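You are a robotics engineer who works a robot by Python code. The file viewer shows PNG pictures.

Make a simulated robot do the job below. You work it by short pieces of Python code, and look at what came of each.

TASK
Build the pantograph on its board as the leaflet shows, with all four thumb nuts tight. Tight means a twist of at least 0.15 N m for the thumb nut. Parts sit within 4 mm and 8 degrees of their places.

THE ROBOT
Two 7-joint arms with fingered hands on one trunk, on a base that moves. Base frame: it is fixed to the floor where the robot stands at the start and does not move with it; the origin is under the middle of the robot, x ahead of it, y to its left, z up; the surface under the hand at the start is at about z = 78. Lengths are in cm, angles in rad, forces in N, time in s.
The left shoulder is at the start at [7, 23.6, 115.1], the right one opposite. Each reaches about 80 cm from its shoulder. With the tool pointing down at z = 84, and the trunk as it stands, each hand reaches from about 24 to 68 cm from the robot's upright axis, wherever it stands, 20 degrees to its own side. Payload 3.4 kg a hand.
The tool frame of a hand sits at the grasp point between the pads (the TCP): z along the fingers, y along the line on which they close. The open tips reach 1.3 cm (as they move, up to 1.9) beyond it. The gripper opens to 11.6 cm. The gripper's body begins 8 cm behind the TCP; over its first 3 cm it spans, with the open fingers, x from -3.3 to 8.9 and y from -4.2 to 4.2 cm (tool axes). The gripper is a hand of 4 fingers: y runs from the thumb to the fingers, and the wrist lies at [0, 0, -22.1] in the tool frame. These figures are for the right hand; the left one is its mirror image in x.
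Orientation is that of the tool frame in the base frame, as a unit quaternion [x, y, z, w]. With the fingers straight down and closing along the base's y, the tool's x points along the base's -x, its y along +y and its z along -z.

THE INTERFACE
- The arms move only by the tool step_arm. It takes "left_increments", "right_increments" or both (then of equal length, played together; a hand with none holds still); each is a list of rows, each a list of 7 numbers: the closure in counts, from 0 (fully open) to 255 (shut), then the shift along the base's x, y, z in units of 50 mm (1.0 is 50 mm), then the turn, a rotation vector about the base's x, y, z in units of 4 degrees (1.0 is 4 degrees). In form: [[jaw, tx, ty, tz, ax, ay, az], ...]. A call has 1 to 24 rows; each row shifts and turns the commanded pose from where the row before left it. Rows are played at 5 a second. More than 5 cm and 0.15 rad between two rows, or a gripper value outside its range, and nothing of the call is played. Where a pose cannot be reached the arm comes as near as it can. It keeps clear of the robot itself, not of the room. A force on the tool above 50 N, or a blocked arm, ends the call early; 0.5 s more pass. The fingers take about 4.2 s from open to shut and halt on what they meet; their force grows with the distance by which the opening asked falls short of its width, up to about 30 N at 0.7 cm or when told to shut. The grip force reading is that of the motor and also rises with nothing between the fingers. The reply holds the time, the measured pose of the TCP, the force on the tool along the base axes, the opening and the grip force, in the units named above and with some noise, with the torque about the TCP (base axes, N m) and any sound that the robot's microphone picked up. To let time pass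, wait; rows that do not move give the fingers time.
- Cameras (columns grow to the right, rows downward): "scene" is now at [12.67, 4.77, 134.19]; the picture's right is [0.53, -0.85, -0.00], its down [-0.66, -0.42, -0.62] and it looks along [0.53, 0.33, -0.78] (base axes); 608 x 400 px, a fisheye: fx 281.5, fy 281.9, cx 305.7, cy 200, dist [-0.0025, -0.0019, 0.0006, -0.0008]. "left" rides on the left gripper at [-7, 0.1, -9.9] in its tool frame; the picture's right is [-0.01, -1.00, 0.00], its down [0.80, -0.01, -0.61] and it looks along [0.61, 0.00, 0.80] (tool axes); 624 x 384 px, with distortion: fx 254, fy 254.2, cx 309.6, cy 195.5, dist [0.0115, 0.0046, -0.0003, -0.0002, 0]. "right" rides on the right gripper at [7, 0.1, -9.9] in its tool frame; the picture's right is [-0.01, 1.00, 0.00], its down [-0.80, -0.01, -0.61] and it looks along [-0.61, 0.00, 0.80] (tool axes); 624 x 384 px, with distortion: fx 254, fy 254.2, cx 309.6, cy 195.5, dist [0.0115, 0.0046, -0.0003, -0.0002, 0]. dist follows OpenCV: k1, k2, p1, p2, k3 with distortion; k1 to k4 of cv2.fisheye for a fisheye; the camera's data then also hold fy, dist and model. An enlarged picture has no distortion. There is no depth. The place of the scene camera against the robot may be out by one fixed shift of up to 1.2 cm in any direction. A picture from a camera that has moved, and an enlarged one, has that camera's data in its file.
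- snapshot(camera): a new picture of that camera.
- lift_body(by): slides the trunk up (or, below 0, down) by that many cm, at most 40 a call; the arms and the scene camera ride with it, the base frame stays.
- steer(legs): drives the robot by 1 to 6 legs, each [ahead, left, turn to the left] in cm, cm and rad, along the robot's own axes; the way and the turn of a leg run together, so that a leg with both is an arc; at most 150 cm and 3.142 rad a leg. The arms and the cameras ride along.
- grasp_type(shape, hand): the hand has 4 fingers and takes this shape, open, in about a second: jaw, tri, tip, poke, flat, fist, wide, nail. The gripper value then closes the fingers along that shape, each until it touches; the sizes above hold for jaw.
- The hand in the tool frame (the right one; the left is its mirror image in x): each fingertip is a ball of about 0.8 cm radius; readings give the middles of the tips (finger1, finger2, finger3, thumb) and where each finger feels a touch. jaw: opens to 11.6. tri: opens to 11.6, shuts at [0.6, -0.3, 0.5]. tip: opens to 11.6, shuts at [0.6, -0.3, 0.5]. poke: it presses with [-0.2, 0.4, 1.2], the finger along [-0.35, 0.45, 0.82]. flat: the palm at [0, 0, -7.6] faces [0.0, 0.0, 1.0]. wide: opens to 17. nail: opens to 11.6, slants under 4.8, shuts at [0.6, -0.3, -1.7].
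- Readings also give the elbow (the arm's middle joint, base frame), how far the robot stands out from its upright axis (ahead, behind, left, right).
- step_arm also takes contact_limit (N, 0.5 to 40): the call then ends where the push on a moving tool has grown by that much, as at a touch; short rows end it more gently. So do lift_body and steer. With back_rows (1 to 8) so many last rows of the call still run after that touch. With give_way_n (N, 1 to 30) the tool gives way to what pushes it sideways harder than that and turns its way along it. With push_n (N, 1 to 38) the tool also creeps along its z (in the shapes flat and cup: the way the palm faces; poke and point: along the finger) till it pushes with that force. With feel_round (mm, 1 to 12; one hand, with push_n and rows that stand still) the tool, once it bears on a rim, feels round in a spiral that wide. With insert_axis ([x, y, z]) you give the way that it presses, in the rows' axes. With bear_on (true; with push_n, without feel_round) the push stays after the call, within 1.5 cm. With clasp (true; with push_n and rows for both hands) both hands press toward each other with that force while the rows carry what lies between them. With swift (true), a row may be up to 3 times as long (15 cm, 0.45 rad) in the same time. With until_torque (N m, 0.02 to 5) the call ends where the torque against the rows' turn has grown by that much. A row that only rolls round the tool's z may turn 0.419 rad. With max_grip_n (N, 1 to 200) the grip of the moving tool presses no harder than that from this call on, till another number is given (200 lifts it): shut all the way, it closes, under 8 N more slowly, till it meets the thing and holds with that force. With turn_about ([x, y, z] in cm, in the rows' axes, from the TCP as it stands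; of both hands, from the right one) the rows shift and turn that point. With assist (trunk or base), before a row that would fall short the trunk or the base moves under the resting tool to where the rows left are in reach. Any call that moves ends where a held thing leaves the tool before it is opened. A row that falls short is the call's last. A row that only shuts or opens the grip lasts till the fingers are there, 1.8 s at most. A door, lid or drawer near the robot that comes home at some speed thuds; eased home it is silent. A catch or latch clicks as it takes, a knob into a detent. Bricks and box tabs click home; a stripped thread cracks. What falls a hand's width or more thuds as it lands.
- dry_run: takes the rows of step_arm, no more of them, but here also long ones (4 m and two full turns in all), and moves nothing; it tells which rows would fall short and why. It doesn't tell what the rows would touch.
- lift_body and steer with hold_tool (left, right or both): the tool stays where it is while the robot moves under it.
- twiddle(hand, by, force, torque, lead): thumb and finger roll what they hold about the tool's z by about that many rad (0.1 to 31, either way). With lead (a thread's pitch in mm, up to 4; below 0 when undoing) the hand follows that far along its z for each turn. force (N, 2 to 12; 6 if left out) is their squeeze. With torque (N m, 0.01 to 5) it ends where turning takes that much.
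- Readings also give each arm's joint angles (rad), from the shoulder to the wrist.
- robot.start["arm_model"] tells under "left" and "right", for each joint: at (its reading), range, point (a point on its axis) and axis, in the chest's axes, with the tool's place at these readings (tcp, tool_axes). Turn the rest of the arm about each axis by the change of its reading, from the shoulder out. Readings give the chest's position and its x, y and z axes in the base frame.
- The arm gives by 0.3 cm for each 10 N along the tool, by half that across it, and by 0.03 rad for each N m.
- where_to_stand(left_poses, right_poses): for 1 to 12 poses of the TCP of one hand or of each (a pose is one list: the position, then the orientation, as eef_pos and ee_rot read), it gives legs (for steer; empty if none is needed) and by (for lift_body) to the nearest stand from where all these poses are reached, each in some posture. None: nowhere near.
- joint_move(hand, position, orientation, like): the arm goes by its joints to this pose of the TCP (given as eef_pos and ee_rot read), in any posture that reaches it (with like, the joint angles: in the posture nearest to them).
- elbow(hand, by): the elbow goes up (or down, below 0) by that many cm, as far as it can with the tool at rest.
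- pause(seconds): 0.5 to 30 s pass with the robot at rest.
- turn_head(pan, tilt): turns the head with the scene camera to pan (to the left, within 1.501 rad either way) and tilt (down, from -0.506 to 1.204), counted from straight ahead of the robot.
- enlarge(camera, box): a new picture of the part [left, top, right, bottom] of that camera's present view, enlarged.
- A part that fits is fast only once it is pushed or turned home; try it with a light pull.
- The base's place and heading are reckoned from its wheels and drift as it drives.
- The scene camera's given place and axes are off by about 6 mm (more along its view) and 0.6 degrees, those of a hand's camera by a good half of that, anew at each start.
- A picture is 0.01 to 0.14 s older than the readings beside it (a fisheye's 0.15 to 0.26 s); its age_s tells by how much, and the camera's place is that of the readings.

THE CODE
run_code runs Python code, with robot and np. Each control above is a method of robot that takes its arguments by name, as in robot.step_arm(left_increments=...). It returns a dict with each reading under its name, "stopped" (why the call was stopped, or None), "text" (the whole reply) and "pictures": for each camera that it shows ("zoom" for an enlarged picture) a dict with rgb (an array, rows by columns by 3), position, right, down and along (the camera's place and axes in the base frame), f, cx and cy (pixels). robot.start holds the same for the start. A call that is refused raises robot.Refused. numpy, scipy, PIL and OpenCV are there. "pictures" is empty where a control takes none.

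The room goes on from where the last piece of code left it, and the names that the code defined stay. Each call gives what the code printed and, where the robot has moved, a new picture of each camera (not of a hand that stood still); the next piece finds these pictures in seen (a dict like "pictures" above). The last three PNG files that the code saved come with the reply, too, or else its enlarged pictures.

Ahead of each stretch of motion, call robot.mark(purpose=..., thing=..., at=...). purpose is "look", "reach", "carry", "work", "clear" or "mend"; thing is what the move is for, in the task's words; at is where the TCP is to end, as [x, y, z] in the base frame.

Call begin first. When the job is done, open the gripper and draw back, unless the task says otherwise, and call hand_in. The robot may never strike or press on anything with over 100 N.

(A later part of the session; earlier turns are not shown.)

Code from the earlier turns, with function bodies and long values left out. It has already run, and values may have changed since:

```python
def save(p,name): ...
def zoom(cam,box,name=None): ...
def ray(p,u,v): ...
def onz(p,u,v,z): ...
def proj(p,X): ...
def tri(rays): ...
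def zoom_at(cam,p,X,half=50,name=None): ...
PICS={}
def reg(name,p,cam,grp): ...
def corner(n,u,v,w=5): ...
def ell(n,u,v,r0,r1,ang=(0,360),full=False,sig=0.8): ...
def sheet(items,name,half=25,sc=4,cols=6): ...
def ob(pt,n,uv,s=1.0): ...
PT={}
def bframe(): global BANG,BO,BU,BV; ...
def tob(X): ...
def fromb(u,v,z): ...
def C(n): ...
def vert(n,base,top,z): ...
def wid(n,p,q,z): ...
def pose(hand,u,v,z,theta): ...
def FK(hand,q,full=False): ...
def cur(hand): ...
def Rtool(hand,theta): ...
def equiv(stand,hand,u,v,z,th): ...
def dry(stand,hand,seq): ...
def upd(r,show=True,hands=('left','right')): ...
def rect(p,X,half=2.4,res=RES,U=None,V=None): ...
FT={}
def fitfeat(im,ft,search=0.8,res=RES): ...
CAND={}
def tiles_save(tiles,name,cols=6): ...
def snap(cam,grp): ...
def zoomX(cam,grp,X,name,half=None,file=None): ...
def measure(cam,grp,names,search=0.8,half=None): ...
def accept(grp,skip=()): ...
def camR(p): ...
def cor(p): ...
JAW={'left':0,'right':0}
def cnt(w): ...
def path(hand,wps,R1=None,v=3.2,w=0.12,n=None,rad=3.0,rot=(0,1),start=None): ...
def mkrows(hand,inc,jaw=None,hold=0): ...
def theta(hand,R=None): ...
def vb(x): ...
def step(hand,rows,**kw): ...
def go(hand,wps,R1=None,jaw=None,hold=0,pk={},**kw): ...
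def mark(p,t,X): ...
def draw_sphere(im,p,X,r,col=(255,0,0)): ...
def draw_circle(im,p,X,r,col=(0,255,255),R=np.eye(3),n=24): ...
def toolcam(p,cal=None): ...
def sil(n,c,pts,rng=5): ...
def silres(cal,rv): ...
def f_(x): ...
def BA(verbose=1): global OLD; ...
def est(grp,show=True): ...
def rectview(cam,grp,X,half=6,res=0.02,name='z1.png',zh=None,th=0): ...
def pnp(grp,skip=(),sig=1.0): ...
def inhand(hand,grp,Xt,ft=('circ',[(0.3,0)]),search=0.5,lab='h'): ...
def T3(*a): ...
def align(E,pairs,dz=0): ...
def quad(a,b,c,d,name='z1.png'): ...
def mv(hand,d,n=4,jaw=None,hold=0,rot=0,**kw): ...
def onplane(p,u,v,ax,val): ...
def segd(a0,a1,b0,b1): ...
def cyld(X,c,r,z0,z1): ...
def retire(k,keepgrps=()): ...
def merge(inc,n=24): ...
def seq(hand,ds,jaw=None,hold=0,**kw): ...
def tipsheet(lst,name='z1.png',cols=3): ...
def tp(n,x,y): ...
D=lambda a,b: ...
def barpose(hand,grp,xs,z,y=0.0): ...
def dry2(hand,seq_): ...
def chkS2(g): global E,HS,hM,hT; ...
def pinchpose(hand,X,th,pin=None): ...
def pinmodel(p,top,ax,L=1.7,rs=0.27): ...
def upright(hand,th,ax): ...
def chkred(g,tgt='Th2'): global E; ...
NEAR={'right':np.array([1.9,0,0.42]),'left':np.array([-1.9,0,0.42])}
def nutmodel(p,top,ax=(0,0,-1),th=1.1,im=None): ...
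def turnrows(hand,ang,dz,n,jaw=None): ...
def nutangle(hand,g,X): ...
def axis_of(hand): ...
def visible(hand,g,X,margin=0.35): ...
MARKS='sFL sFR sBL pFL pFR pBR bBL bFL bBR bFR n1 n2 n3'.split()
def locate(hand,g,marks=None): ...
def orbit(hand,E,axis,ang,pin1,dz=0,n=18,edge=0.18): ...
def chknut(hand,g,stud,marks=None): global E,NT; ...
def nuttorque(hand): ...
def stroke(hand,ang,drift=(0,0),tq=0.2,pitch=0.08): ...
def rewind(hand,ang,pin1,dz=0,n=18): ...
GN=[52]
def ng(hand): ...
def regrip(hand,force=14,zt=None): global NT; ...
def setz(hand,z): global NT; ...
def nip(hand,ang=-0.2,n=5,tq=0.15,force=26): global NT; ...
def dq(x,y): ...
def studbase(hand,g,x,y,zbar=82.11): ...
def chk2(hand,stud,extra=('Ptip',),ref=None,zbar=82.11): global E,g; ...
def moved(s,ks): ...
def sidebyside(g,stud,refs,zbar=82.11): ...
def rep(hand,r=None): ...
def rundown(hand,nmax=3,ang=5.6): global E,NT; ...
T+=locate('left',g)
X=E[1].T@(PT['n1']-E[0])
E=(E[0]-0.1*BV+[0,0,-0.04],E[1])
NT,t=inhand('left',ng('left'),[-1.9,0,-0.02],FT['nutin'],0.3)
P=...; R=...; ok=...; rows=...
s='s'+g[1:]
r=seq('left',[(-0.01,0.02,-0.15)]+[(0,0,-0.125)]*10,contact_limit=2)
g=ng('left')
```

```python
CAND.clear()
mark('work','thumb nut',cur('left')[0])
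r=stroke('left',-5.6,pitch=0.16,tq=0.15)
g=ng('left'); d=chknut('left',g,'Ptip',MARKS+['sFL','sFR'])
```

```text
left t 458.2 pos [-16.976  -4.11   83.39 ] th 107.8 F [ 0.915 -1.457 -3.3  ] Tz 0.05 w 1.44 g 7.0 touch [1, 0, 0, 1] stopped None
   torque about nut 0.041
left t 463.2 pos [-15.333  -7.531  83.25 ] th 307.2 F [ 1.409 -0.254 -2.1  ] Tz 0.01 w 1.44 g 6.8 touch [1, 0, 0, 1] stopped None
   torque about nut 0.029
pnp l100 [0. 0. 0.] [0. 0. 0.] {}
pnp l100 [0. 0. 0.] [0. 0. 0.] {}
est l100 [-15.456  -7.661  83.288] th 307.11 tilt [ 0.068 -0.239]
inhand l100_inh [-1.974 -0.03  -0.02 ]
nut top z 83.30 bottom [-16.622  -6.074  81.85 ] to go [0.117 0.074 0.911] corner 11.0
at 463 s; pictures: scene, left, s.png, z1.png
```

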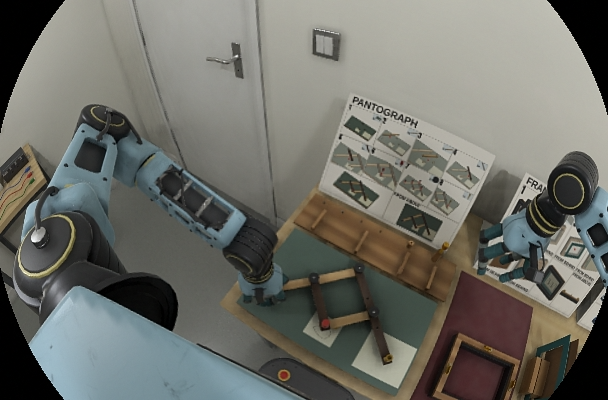

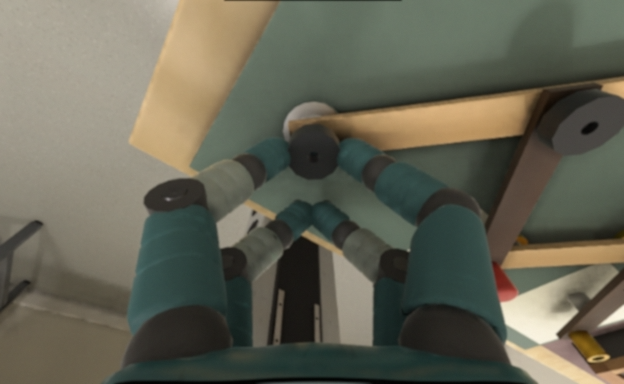

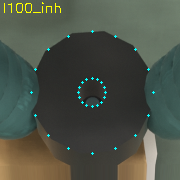

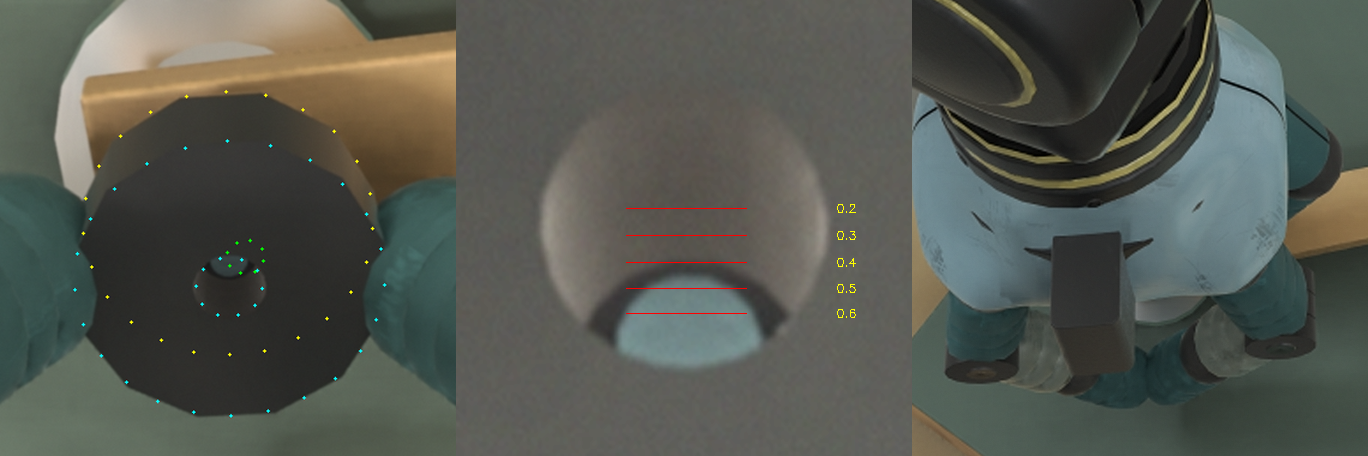

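```python
CAND.clear(); setz('left',0.06)
for i,dz in enumerate((-0.15,-0.03,-0.03)):
    E=cur('left'); rewind('left',5.6,NEAR['left'],dz=dz)
    regrip('left',14 if i<2 else 18,-0.03)
    r=stroke('left',-5.6,pitch=0.09,tq=0.15)
    NT,t=inhand('left',ng('left'),NT,FT['nutin'],0.28)
    if r['stopped']: break
g=ng('left'); d=chknut('left',g,'Ptip',MARKS+['sFL','sFR'])
```

```text
left t 468.5 pos [-16.647  -7.835  83.17 ] th 268.0 F [ 0.403 -0.598  0.2  ] Tz -0.04 w 3.73 g 0.2 touch [] stopped None
inhand l101_inh [-1.876  0.002 -0.03 ]
left t 471.2 pos [-16.607  -7.818  83.15 ] th 268.0 F [ 1.131 -0.14   1.2  ] Tz -0.02 w 1.15 g 14.2 touch [1, 0, 0, 1] stopped None
inhand l102_inh [-1.848  0.03  -0.03 ]
left t 476.2 pos [-17.132  -4.252  83.17 ] th 107.7 F [2.071 1.095 0.3  ] Tz 0.03 w 1.15 g 14.2 touch [1, 0, 0, 1] stopped None
   torque about nut -0.013
left t 481.3 pos [-15.353  -7.555  83.06 ] th 307.2 F [ 0.908 -0.157 -0.2  ] Tz -0.03 w 1.12 g 13.9 touch [1, 0, 0, 1] stopped None
   torque about nut -0.019
inhand l103_inh [-1.872  0.02  -0.03 ]
left t 486.4 pos [-16.65   -7.844  83.2  ] th 267.5 F [-0.467 -0.349  0.2  ] Tz -0.03 w 3.58 g 0.1 touch [] stopped None
inhand l104_inh [-1.906 -0.024 -0.03 ]
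left t 488.8 pos [-16.641  -7.848  83.15 ] th 267.4 F [ 1.224 -0.178 -0.7  ] Tz -0.05 w 1.32 g 13.8 touch [1, 0, 0, 1] stopped None
inhand l105_inh [-1.884 -0.008 -0.03 ]
left t 493.7 pos [-16.997  -4.134  83.18 ] th 107.3 F [ 0.73  -1.381  0.3  ] Tz 0.04 w 1.32 g 14.7 touch [1, 0, 0, 1] stopped None
   torque about nut 0.034
left t 498.8 pos [-15.43   -7.372  82.98 ] th 306.8 F [-1.241  0.401  0.4  ] Tz 0.06 w 1.32 g 14.4 touch [1, 0, 0, 1] stopped None
   torque about nut 0.046
inhand l106_inh [-1.882  0.016 -0.03 ]
left t 504.2 pos [-16.645  -7.911  83.16 ] th 267.6 F [-0.005 -0.538  0.7  ] Tz 0.0 w 3.52 g 0.1 touch [] stopped None
inhand l107_inh [-2.012 -0.002 -0.03 ]
left t 506.5 pos [-16.632  -7.852  83.13 ] th 267.5 F [ 1.105 -0.994  0.3  ] Tz -0.08 w 1.32 g 18.0 touch [1, 0, 0, 1] stopped None
inhand l108_inh [-1.998  0.052 -0.03 ]
left t 511.6 pos [-17.193  -4.032  83.15 ] th 106.9 F [ 2.565 -3.756  0.4  ] Tz 0.08 w 1.3 g 17.8 touch [1, 0, 0, 1] stopped None
   torque about nut 0.055
left t 514.2 pos [-15.311  -4.189  83.25 ] th 55.3 F [-0.875 -0.289  0.4  ] Tz 0.13 w 1.31 g 17.8 touch [1, 0, 0, 1] stopped stopped in row 9 (left hand): the torque grew by the amount asked; the commanded pose is now the measured one
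   torque about nut 0.141
inhand l109_inh [-2.108  0.124 -0.03 ]
pnp l110 [-0.13   0.01  -0.043] [ 0.006 -0.031  0.004] {'sFL': 0.019, 'sFR': 0.011}
pnp l110 [-0.149  0.005 -0.034] [ 0.011 -0.02  -0.001] {'sFL': 0.028, 'sFR': 0.017}
est l110 [-15.583  -4.219  83.203] th 55.30 tilt [0.455 0.107]
inhand l110_inh [-2.11   0.054 -0.03 ]
nut top z 83.22 bottom [-16.728  -5.982  81.771] to go [ 0.224 -0.019  0.99 ] corner 25.0
at 514 s; pictures: scene, left, s.png, z1.png
```

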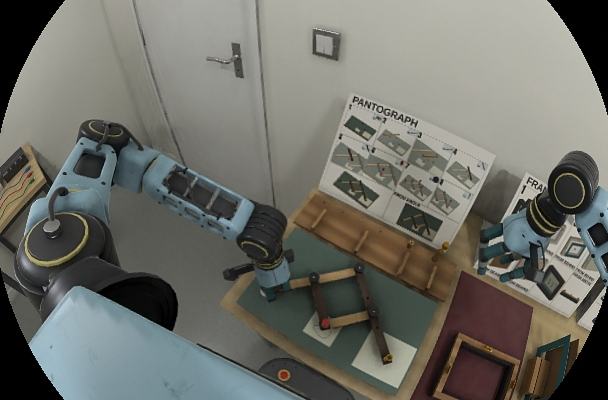

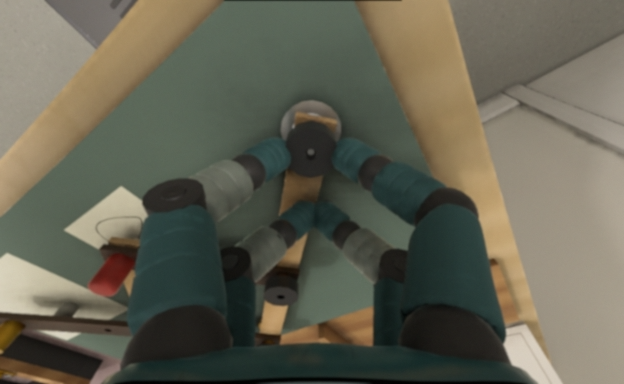

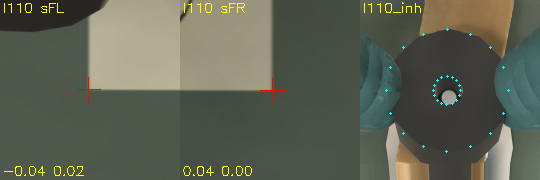

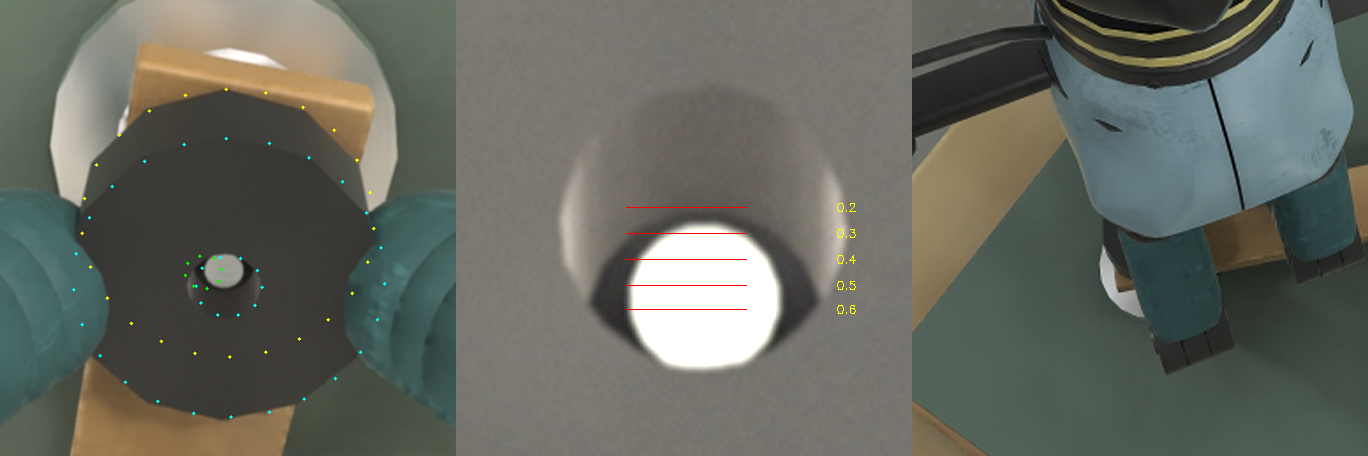

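```python
CAND.clear(); NT[1]=0.09; setz('left',0.17)
inc=np.tile([0,0,-0.08/5/4,0,0,np.degrees(-0.17)/4/4],(4,1))
r=step('left',mkrows('left',inc,hold=2),turn_about=axis_of('left'),until_torque=0.2,max_grip_n=26); print('torque about nut %.3f'%nuttorque('left'),r['left_mean force'])
g=ng('left'); d=chknut('left',g,'Ptip',MARKS+['sFL','sFR'])
```

```text
left t 516.5 pos [-15.065  -4.43   83.   ] th 45.8 F [-2.327 -0.666  2.   ] Tz 0.26 w 1.36 g 26.2 touch [1, 0, 0, 1] stopped None
torque about nut 0.286 [-2.13, 1.96, 1.75]
pnp l111 [-0.031  0.043 -0.012] [ 0.011  0.031 -0.023] {'pFL': 0.027, 'pFR': 0.022}
pnp l111 [-0.034  0.042 -0.014] [ 0.012  0.033 -0.026] {'pFL': 0.03, 'pFR': 0.024}
est l111 [-15.387  -4.345  83.139] th 45.79 tilt [0.301 0.08 ]
inhand l111_inh [-1.989  0.074  0.17 ]
nut top z 82.96 bottom [-16.712  -5.82   81.51 ] to go [ 0.208 -0.181  1.251] corner 27.0
at 516 s; pictures: scene, left, s.png, z1.png
```

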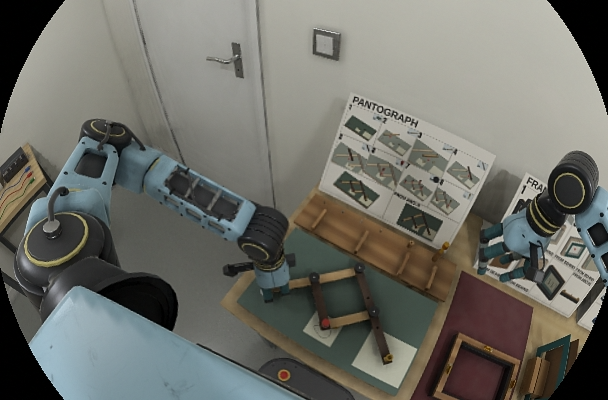

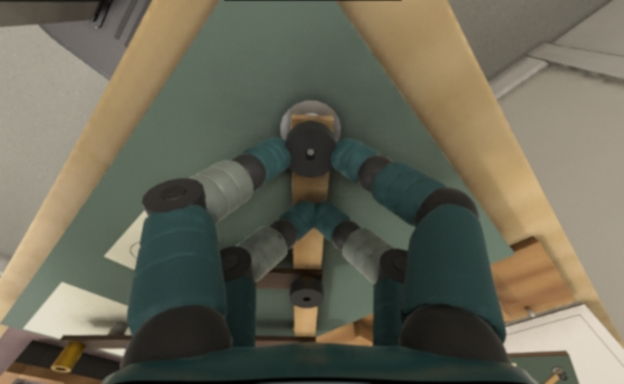

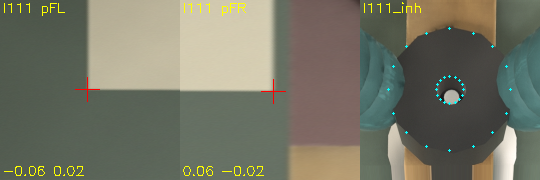

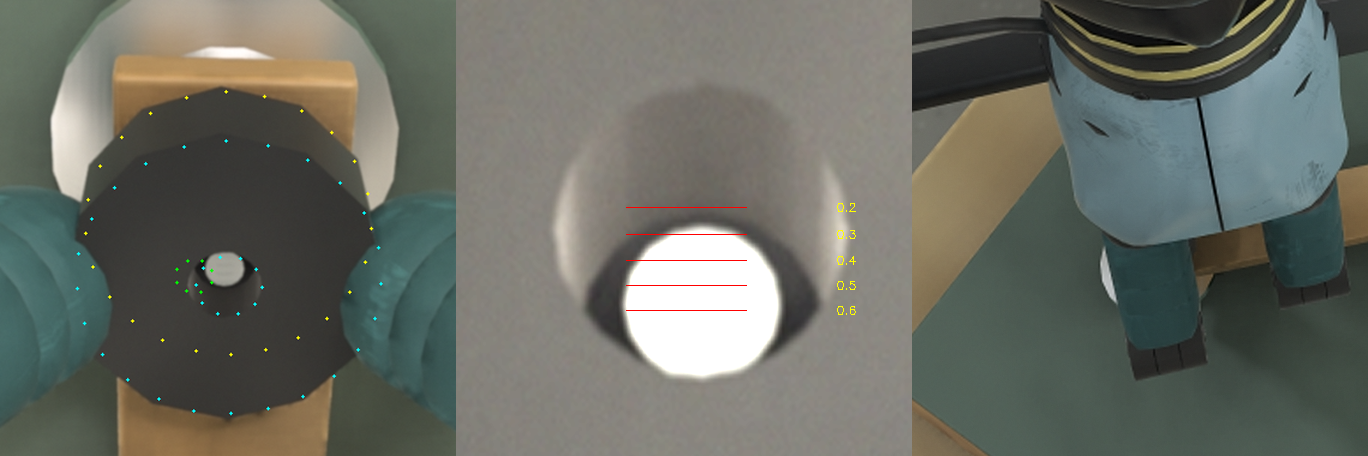

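```python
CAND.clear()
mark('clear','thumb nut',fromb(-25,4,97))
step('left',mkrows('left',[],cnt(3.5),hold=1)+mkrows('left',path('left',[cur('left')[0]+[0,0,2.5]],n=3)))
P,R=pinchpose('right',PT['pen']-[0,0,0.65],100,NEAR['right'])
mark('reach','pen',P)
L=mkrows('left',path('left',[fromb(-25,4,97)],None,n=13),0); R_=mkrows('right',path('right',[P+[0,0,7],P+[0,0,2.3]],R,n=13,rad=4))
txt=robot.dry_run(left_increments=L+[[0]*7],right_increments=R_+[[JAW['right'],0,0,-0.47,0,0,0]])['text']; print(txt); assert 'fall short' not in txt
r=upd(robot.step_arm(left_increments=L,right_increments=R_),False); rep('left',r); rep('right')
g=ng('right'); s='s'+g[1:]; PT['nP']=PT['Ptip']+[0,0,0.27]; FT['nP']=FT['nutin']
T=measure('scene',s,['bFL','bBL','sFL','pFL','pFR','bBR','bFR','Q','redT','nB','nM','nA','nP'],0.45)
T+=measure('right',g,['pen'],0.3); pnp(g); E=est(g); print('pen in tool',E[1].T@(PT['pen']-E[0])); tiles_save(T,'s.png',7)
```

```text
left t 518.5 pos [-15.209  -4.177  85.55 ] th 45.4 F [-0.24   0.206 -1.5  ] Tz -0.02 w 3.5 g 0.1 touch [] stopped None
every row is in reach
left fingertips at the last pose, as now bent (base frame): [[29.5, 36.9, 96.5], [33.1, 35.6, 96.5], [35.0, 40.2, 96.6], [31.5, 41.7, 96.4]]
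right fingertips at the last pose, as now bent (base frame): [[65.6, 10.5, 86.5], [68.8, 12.5, 86.5], [71.4, 8.5, 86.5], [68.2, 6.4, 86.4]]
left t 522.4 pos [-24.818   3.749  96.95 ] th 45.4 F [-0.522 -0.218 -0.5  ] Tz -0.02 w 11.59 g 0.1 touch [] stopped None
right t 522.4 pos [15.795 26.483 89.15 ] th 99.7 F [ 0.484  0.126 -1.3  ] Tz -0.02 w 3.32 g 0.2 touch [] stopped None
pnp r112 [0.154 0.07  0.015] [-0.016  0.026  0.006] {'pen': 0.01}
est r112 [15.745 26.359 89.131] th 99.86 tilt [-0.06  -0.007]
pen in tool [1.942 0.082 1.882]
at 522 s; pictures: scene, right, left, s.png
```

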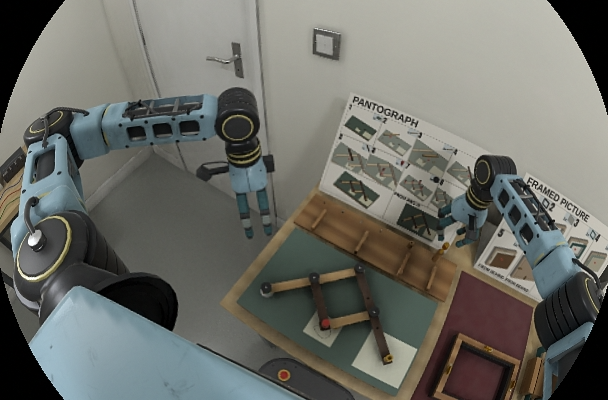

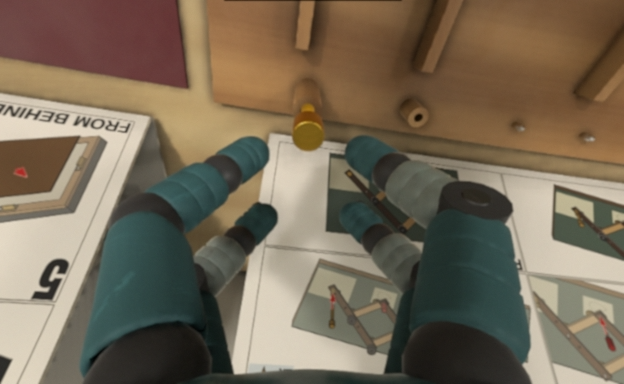

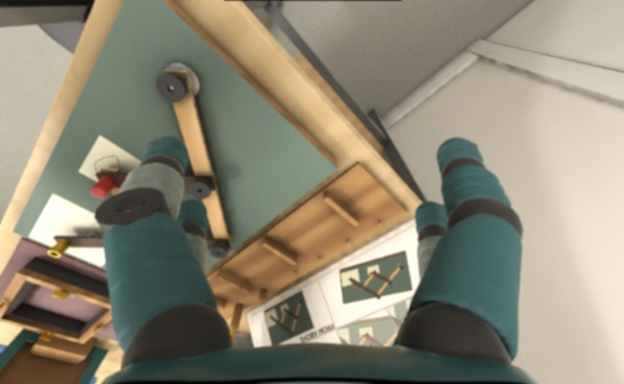

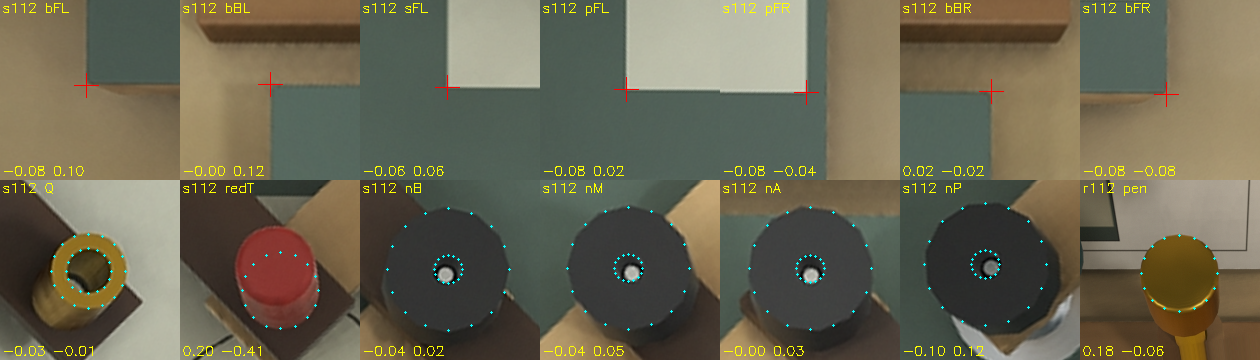

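```python
ks=['bFL','bBL','sFL','pFL','pFR','bBR','bFR']
A=np.array([PT[k][:2] for k in ks]); B=np.array([onz(C(CAND[(s,k)][1]),*CAND[(s,k)][2:4],PT[k][2])[:2] for k in ks])
a_=A-A.mean(0); b_=B-B.mean(0); ang=np.arctan2((a_[:,0]*b_[:,1]-a_[:,1]*b_[:,0]).sum(),(a_*b_).sum()); R2d=np.array([[np.cos(ang),-np.sin(ang)],[np.sin(ang),np.cos(ang)]])
print('board moved',B.mean(0)-A.mean(0),np.degrees(ang))
for k in 'pBL pBR pFL pFR sBR sFR sBL sFL bFR bFL bBR bBL rA rB rC Ptip Pfl'.split(): PT[k]=np.r_[R2d@(PT[k][:2]-A.mean(0))+B.mean(0),PT[k][2]]
moved(s,['Q','nB','nM','nA','nP']); CAND.clear()
P,R=pinchpose('right',PT['pen']-[0,0,0.65],100,NEAR['right'])
r=go('right',[P],R,pk=dict(start=E,n=5))
X,t=inhand('right',ng('right'),[1.9,0,-0.23],FT['pen'],0.4); tiles_save([t],'s.png'); quad('r%d_inh'%GN[0],None,None,None)
```

```text
board moved [0.001 0.057] -0.21406807187107513
Q [14.534 -6.086 84.1  ]
nB [ 6.904  1.746 83.5  ]
nM [-8.75   1.946 83.53 ]
nA [-0.909  9.687 83.53 ]
nP [-16.602  -5.884  83.031]
right t 524.0 pos [15.824 26.266 87.09 ] th 100.3 F [-1.001  0.195  0.   ] Tz 0.0 w 3.32 g 0.2 touch [] stopped None
inhand r113_inh [ 1.838  0.118 -0.23 ]
at 524 s; pictures: scene, right, s.png, z1.png
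```

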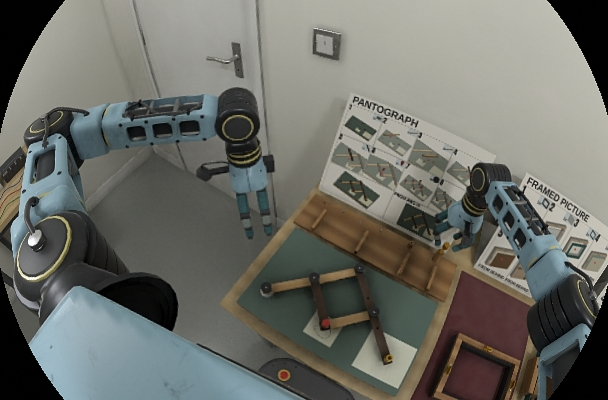

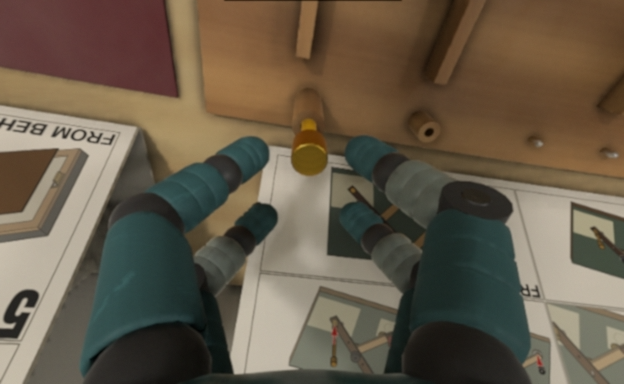

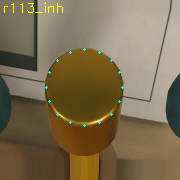

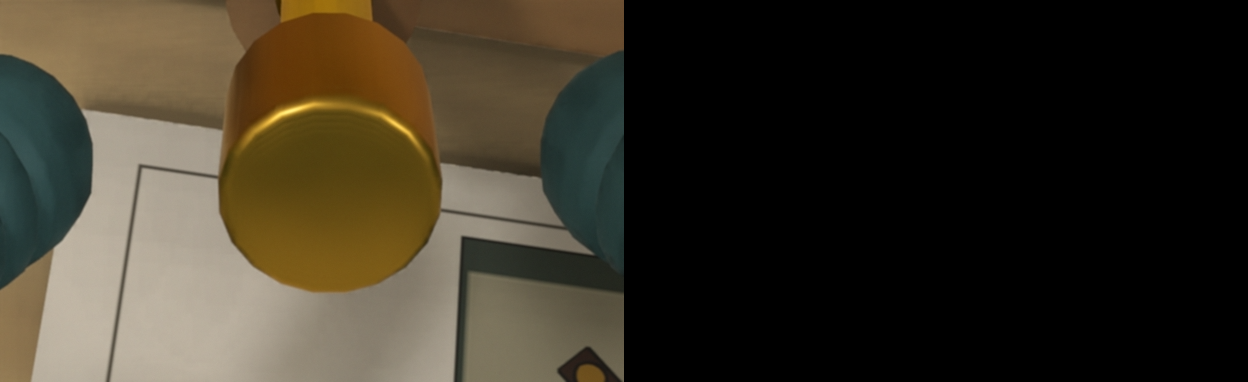

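```python
d=vb(cur('right')[1]@np.array([-0.05,0.1,0])); r=seq('right',[(d[0],d[1],0)],jaw=[JAW['right'],255],hold=3,max_grip_n=7)
X,t=inhand('right',ng('right'),[1.9,0,-0.25],FT['pen'],0.3)
assert r['right_touch'][0] is not None and r['right_touch'][3] is not None and abs(X[0]-1.9)<0.13
mark('carry','pen',pinchpose('right',PT['Q']+[0,0,3.7],100,NEAR['right'])[0])
r=seq('right',[(0,0,z) for z in (0.3,0.5,0.7,0.9,1,1,1,0.7)])
g=ng('right'); s='s'+g[1:]; X,t=inhand('right',g,X,FT['pen'],0.3)
zoomX('scene',s,PT['pen']+[0,0,2.0],s+'_pen',20)
reg(g+'_p',zoom_at('right',toolcam(PICS[g]),[1.9,0,2.6],85),'right',g)
quad(s+'_pen',g+'_p',None,None)
```

```text
right t 526.5 pos [15.536 26.276 87.16 ] th 100.3 F [ 0.441 -0.505  0.6  ] Tz -0.05 w 0.8 g 6.9 touch [1, 0, 0, 1] stopped None
inhand r114_inh [ 1.8    0.162 -0.25 ]
right t 528.6 pos [15.461 26.329 93.08 ] th 100.3 F [ 0.18  -0.614 -0.1  ] Tz -0.03 w 0.78 g 7.0 touch [1, 0, 0, 1] stopped None
inhand r115_inh [ 1.78   0.142 -0.25 ]
at 529 s; pictures: scene, right, z1.png
```

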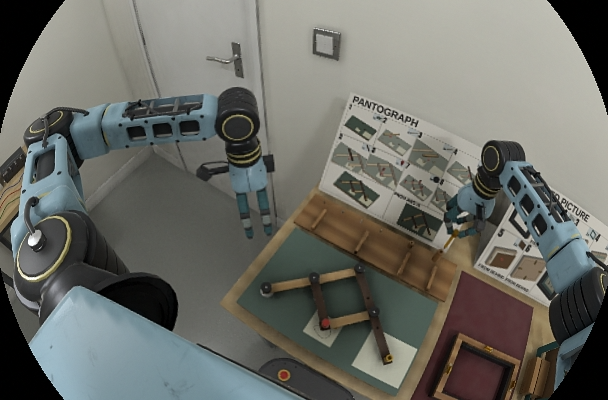

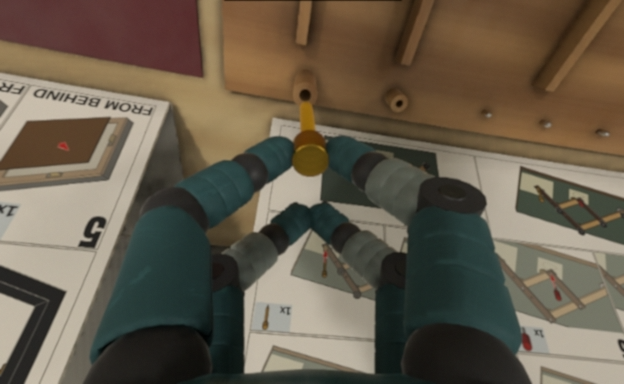

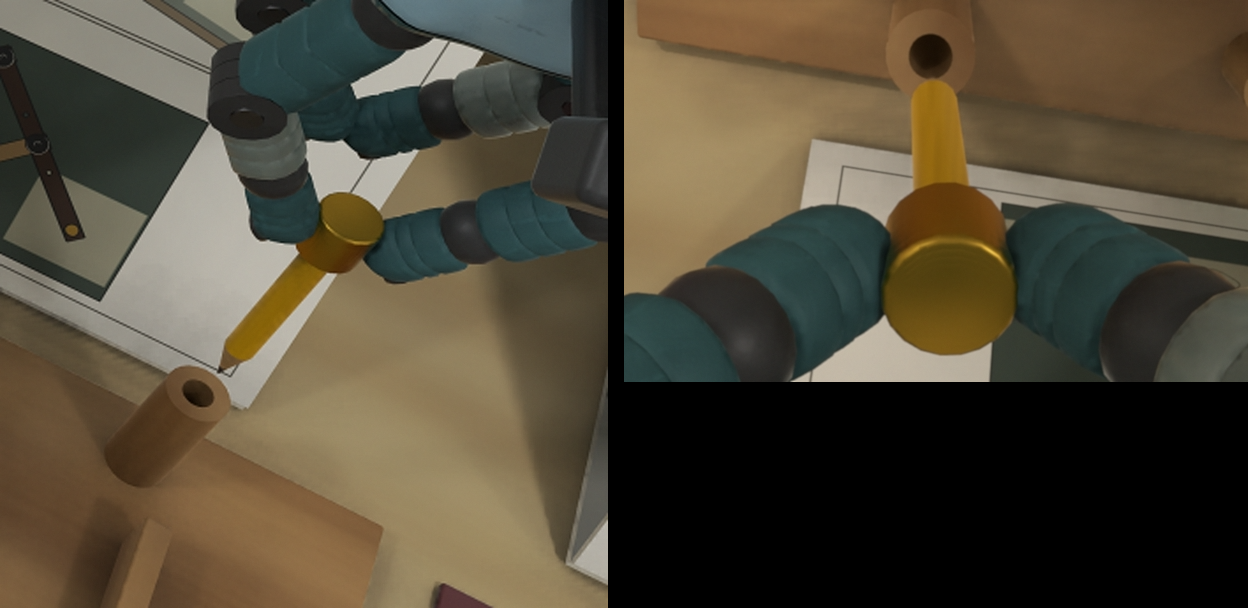

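```python
l='l'+g[1:]; zoomX('left',l,PT['pen']+[0,0,0.5],l+'_pen',52,'z1.png')
E=est(g); top=E[0]+E[1]@X; print('cap top',tob(top),'scene px',proj(C(s+'_pen'),top))
uvt=proj(toolcam(PICS[g+'_p']),X); capw=T3((g+'_p',*uvt),(s+'_pen',352,218))
tipw=T3((g+'_p',309,76),(s+'_pen',219.5,373)); T3((g+'_p',306.5,55),(s+'_pen',198,393))
print('tip in tool',E[1].T@(tipw-E[0]),'cap',E[1].T@(capw-E[0]),'len',np.linalg.norm(tipw-capw))
sheet([('tip',g+'_p',309,76),('tip',s+'_pen',219.5,373)],'s.png',half=30,sc=6,cols=2)
```

```text
est r115 [15.539 26.132 93.072] th 100.41 tilt [-0.041 -0.074]
cap top [15.721 24.356 93.324] scene px [352.433 214.341]
  tri [15.74  24.366 93.231] [0.045, 0.045]
  tri [15.979 24.336 84.934] [0.05, 0.05]
  tri [15.994 24.381 83.529] [0.001, 0.001]
tip in tool [ 1.837 -0.116  8.14 ] cap [ 1.773  0.121 -0.157] len 8.300397384537728
at 529 s; pictures: z1.png, s.png
```

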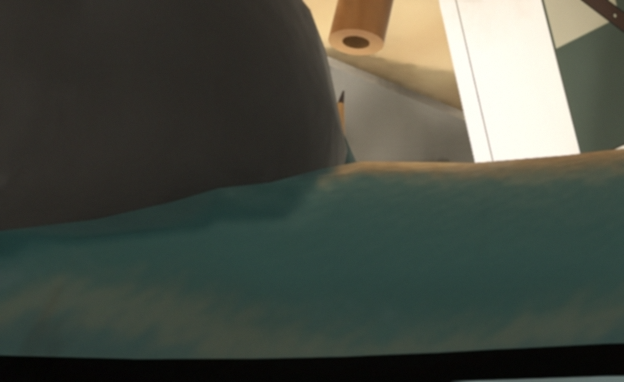

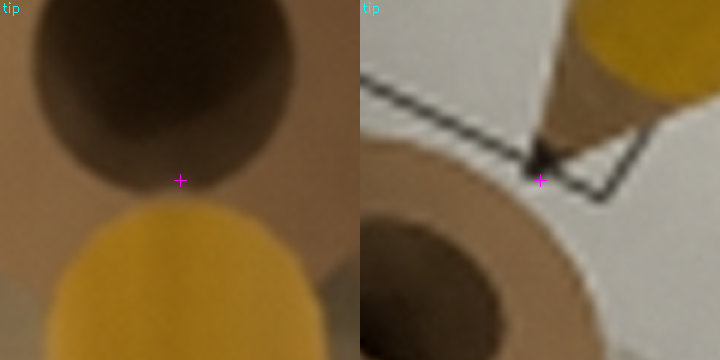

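```python
tipw=T3((l+'_pen',344,91),(s+'_pen',218.3,373)); endw=T3((g+'_p',310,102),(s+'_pen',238,349)); T3((l+'_pen',356,42),(s+'_pen',198,393))
tp_=E[1].T@(tipw-E[0]); en_=E[1].T@(endw-E[0]); print('tip',tp_,'body end',en_,'cap',X)
Lb=7.3
def penpose(g,uv_end):
    X,t=inhand('right',g,[1.8,0.1,-0.2],FT['pen'],0.3)
    e=onplane(toolcam(PICS[g+'_p']),*uv_end,2,-0.2+Lb); ax=(e-X)/np.linalg.norm(e-X); print('cap',X,'end',e,'axis',ax); return X,e,ax
capT,endT,axp=penpose(g,(310,102)); tipT=capT+8.3*axp
R=upright('right',100,axp); P=PT['Q']+[0,0,0.9]-R@tipT
rows=mkrows('right',path('right',[np.r_[(E[0]-3*BV)[:2],94.3],np.r_[P[:2],94.5],P],R,start=E,v=2.4,rad=1.5))
print(tob(P)); print(robot.dry_run(right_increments=rows+[[255,0,0,-1,0,0,0]])['text'])
```

```text
tri [16.065 24.673 84.604] [0.109, 0.109]
  tri [15.932 24.409 86.199] [0.038, 0.038]
  tri [16.105 24.783 83.059] [0.04, 0.04]
tip [ 1.52  -0.262  8.47 ] body end [ 1.757 -0.082  6.875] cap [ 1.78   0.142 -0.25 ]
inhand r115_inh [ 1.732  0.16  -0.2  ]
cap [ 1.732  0.16  -0.2  ] end [ 1.656 -0.058  7.1  ] axis [-0.01 -0.03  1.  ]
[14.385 -4.356 93.077]
every row is in reach
right fingertips at the last pose, as now bent (base frame): [[37.4, -0.6, 87.9], [41.1, 0.7, 87.8], [41.7, -0.3, 87.9], [38.8, -2.9, 87.8]]
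at 529 s; pictures: scene, 1262_zoom.png
```

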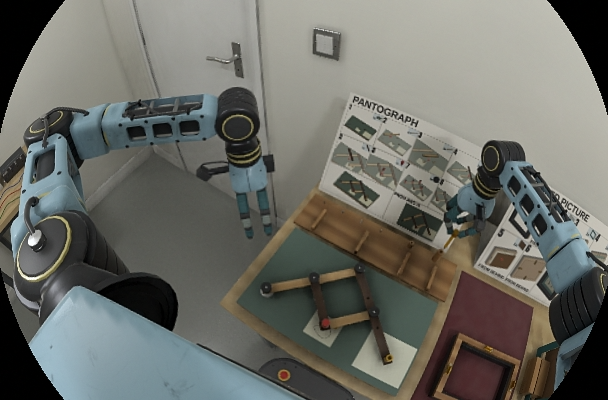

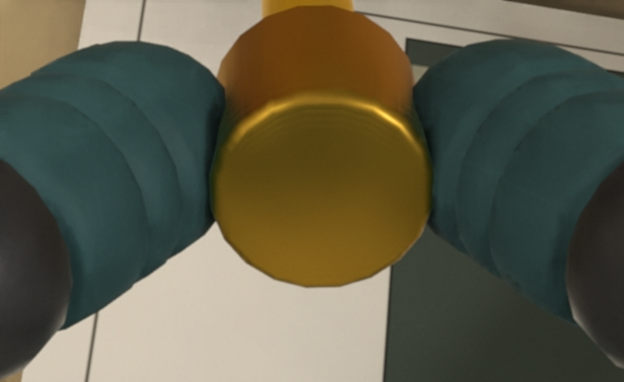

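```python
r=step('right',rows)
def chkpen():
    global g,s,E
    g=ng('right'); s='s'+g[1:]
    T=locate('right',g,['pFL','pFR','pBR','bFR','sFR','nA']); E=est(g)
    T+=measure('scene',s,['bFL','sFL','pFL','pFR','bFR'],0.2); pnp(s); tiles_save(T,'s.png',6)
    zoomX('scene',s,PT['Q']+[0,0,2.0],s+'_pen',20)
    reg(g+'_p',zoom_at('right',toolcam(PICS[g]),[1.9,0,3.5],75),'right',g)
    quad(s+'_pen',g+'_p',None,None)
chkpen()
```

```text
right t 532.5 pos [14.416 -4.247 93.25 ] th 99.6 F [-0.538  0.005 -0.2  ] Tz 0.04 w 0.78 g 6.8 touch [1, 0, 0, 1] stopped None
pnp r116 [ 0.01   0.023 -0.07 ] [ 0.003 -0.001  0.027] {'pFL': 0.007, 'pBR': 0.01, 'sFR': 0.007}
pnp r116 [ 0.005  0.029 -0.087] [ 0.002 -0.002  0.036] {'pFL': 0.002, 'pBR': 0.011, 'sFR': 0.013}
est r116 [14.545 -4.3   93.188] th 99.71 tilt [-1.426 -0.665]
pnp s116 [0.004 0.005 0.006] [-0.002  0.001 -0.012] {'bFL': 0.004, 'sFL': 0.011, 'pFL': 0.01, 'pFR': 0.012, 'bFR': 0.018}
at 533 s; pictures: scene, right, s.png, z1.png
```

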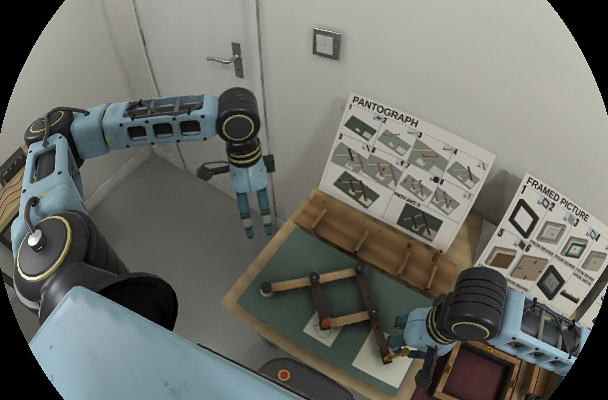

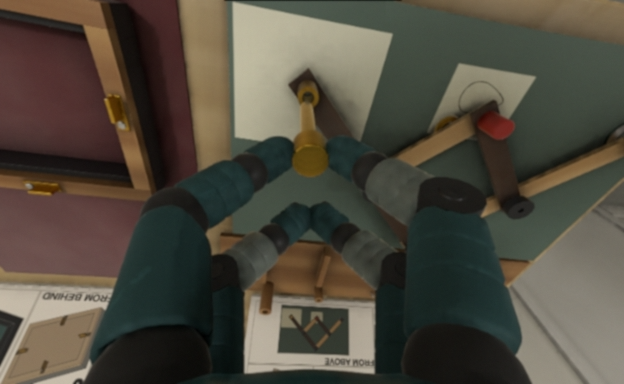

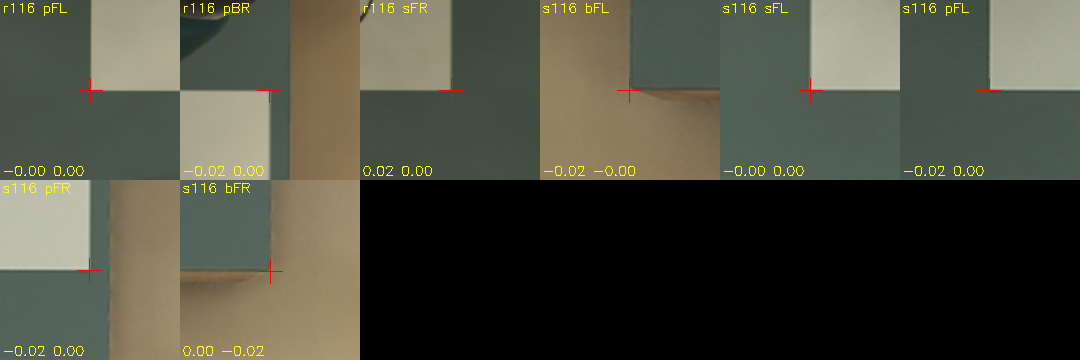

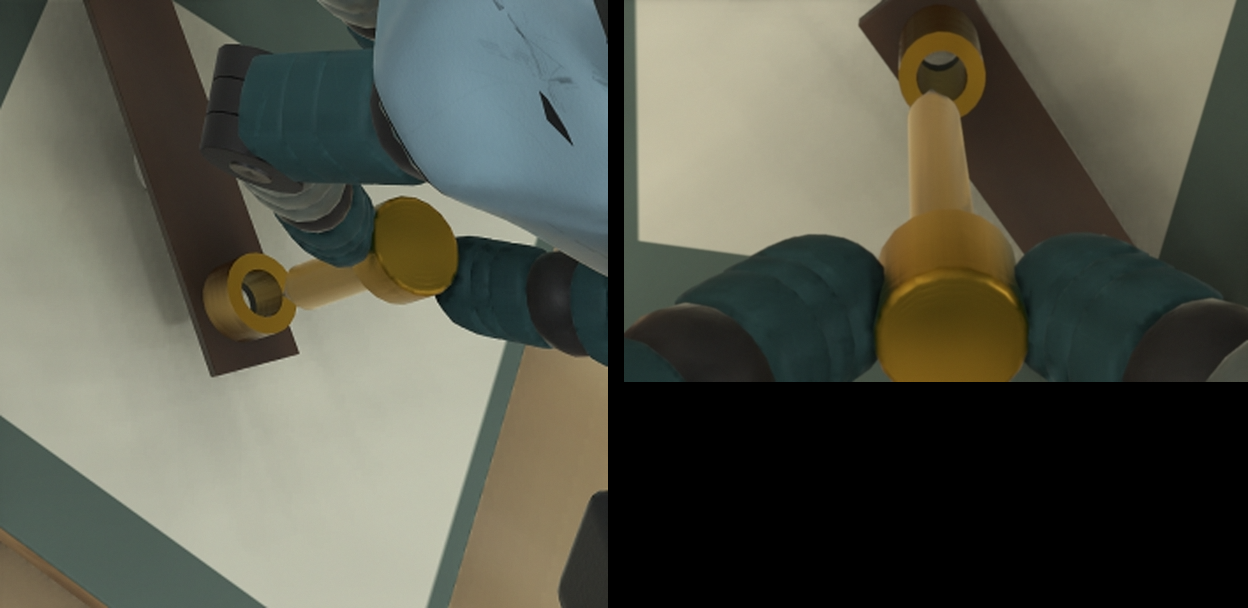

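```python
try:
    tip=T3(('s116_pen',283,295),('r116_p',310,90))
    print(tip)
    hol=T3(('s116_pen',262,293),('r116_p',318,75))
    print(hol)
except Exception as e:
    print('err',e)
```

```text
  tri [14.707 -6.164 85.217] [0.022, 0.022]
[38.097 -1.858 85.217]
  tri [14.539 -6.122 84.145] [0.029, 0.029]
[38.073 -1.687 84.145]
at 533 s; pictures: none, as the robot has not moved
```

```python
P,R=E
print('cap', tob(P+R@capT), 'tip', tob(P+R@tipT), capT, tipT)
print(np.linalg.inv(R)@(tip-P))
print(cur('right'))
quad('s116_pen','r116_p',None,None)
```

```text
cap [14.685 -6.031 93.404] tip [14.707 -6.001 85.104] [ 1.732  0.16  -0.2  ] [ 1.646 -0.087  8.096]
[ 1.807 -0.057  7.985]
(array([39.76, -0.86, 93.25]), array([[-0.849, -0.529, -0.021],
       [-0.529,  0.848,  0.017],
       [ 0.009,  0.026, -1.   ]]))
at 533 s; pictures: z1.png
```

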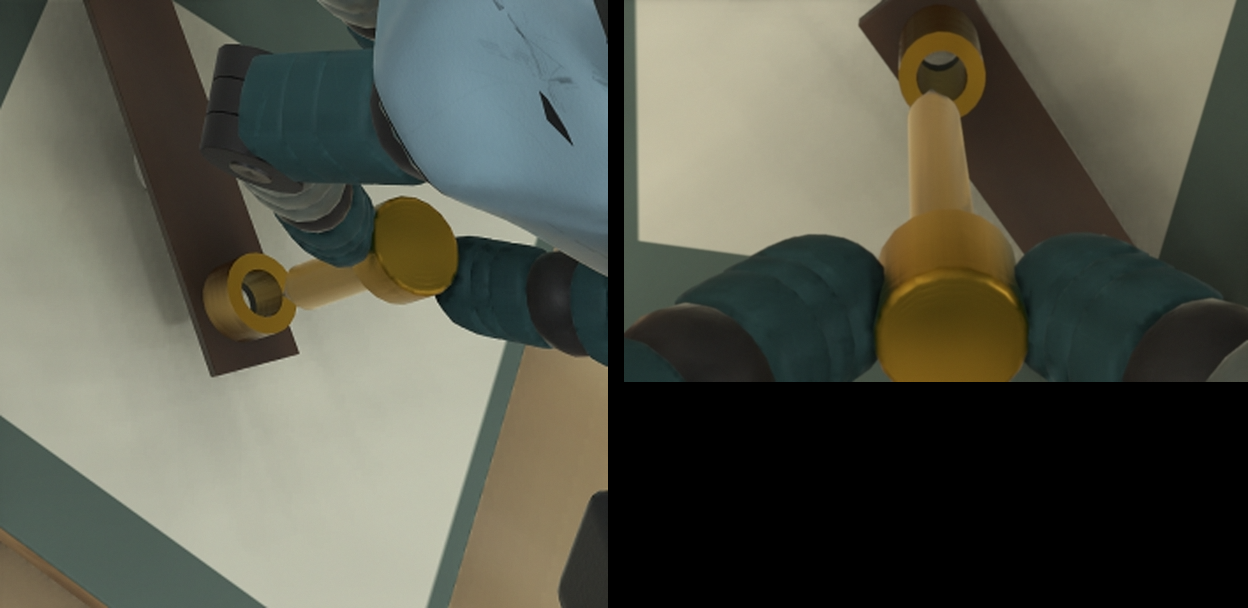

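```python
mark('carry','pen',cur('right')[0]+np.array([0,0,-5.1]))
r=seq('right',[(-0.1,0.02,-0.3),(-0.08,0.0,-0.35),(0,0,-0.35),(0,0,-0.3),(0,0,-0.3),(0,0,-0.3),(0,0,-0.3),(0,0,-0.3),(0,0,-0.3)],contact_limit=2.5)
chkpen()
```

```text
right t 534.8 pos [14.25  -4.255 90.47 ] th 99.6 F [ 0.197 -0.837 -0.6  ] Tz -0.04 w 0.78 g 7.1 touch [1, 0, 0, 1] stopped None
pnp r117 [ 0.005 -0.081 -0.041] [ 0.034  0.016 -0.022] {'pFL': 0.005, 'sFR': 0.011}
pnp r117 [ 0.007 -0.087 -0.041] [ 0.036  0.018 -0.024] {'pFL': 0.006, 'sFR': 0.013}
est r117 [14.372 -4.307 90.454] th 99.67 tilt [-1.356 -0.795]
pnp s117 [0.009 0.007 0.005] [ 0.005 -0.009 -0.005] {'bFL': 0.003, 'sFL': 0.004, 'pFL': 0.021, 'pFR': 0.007, 'bFR': 0.02}
at 535 s; pictures: scene, right, s.png, z1.png
```

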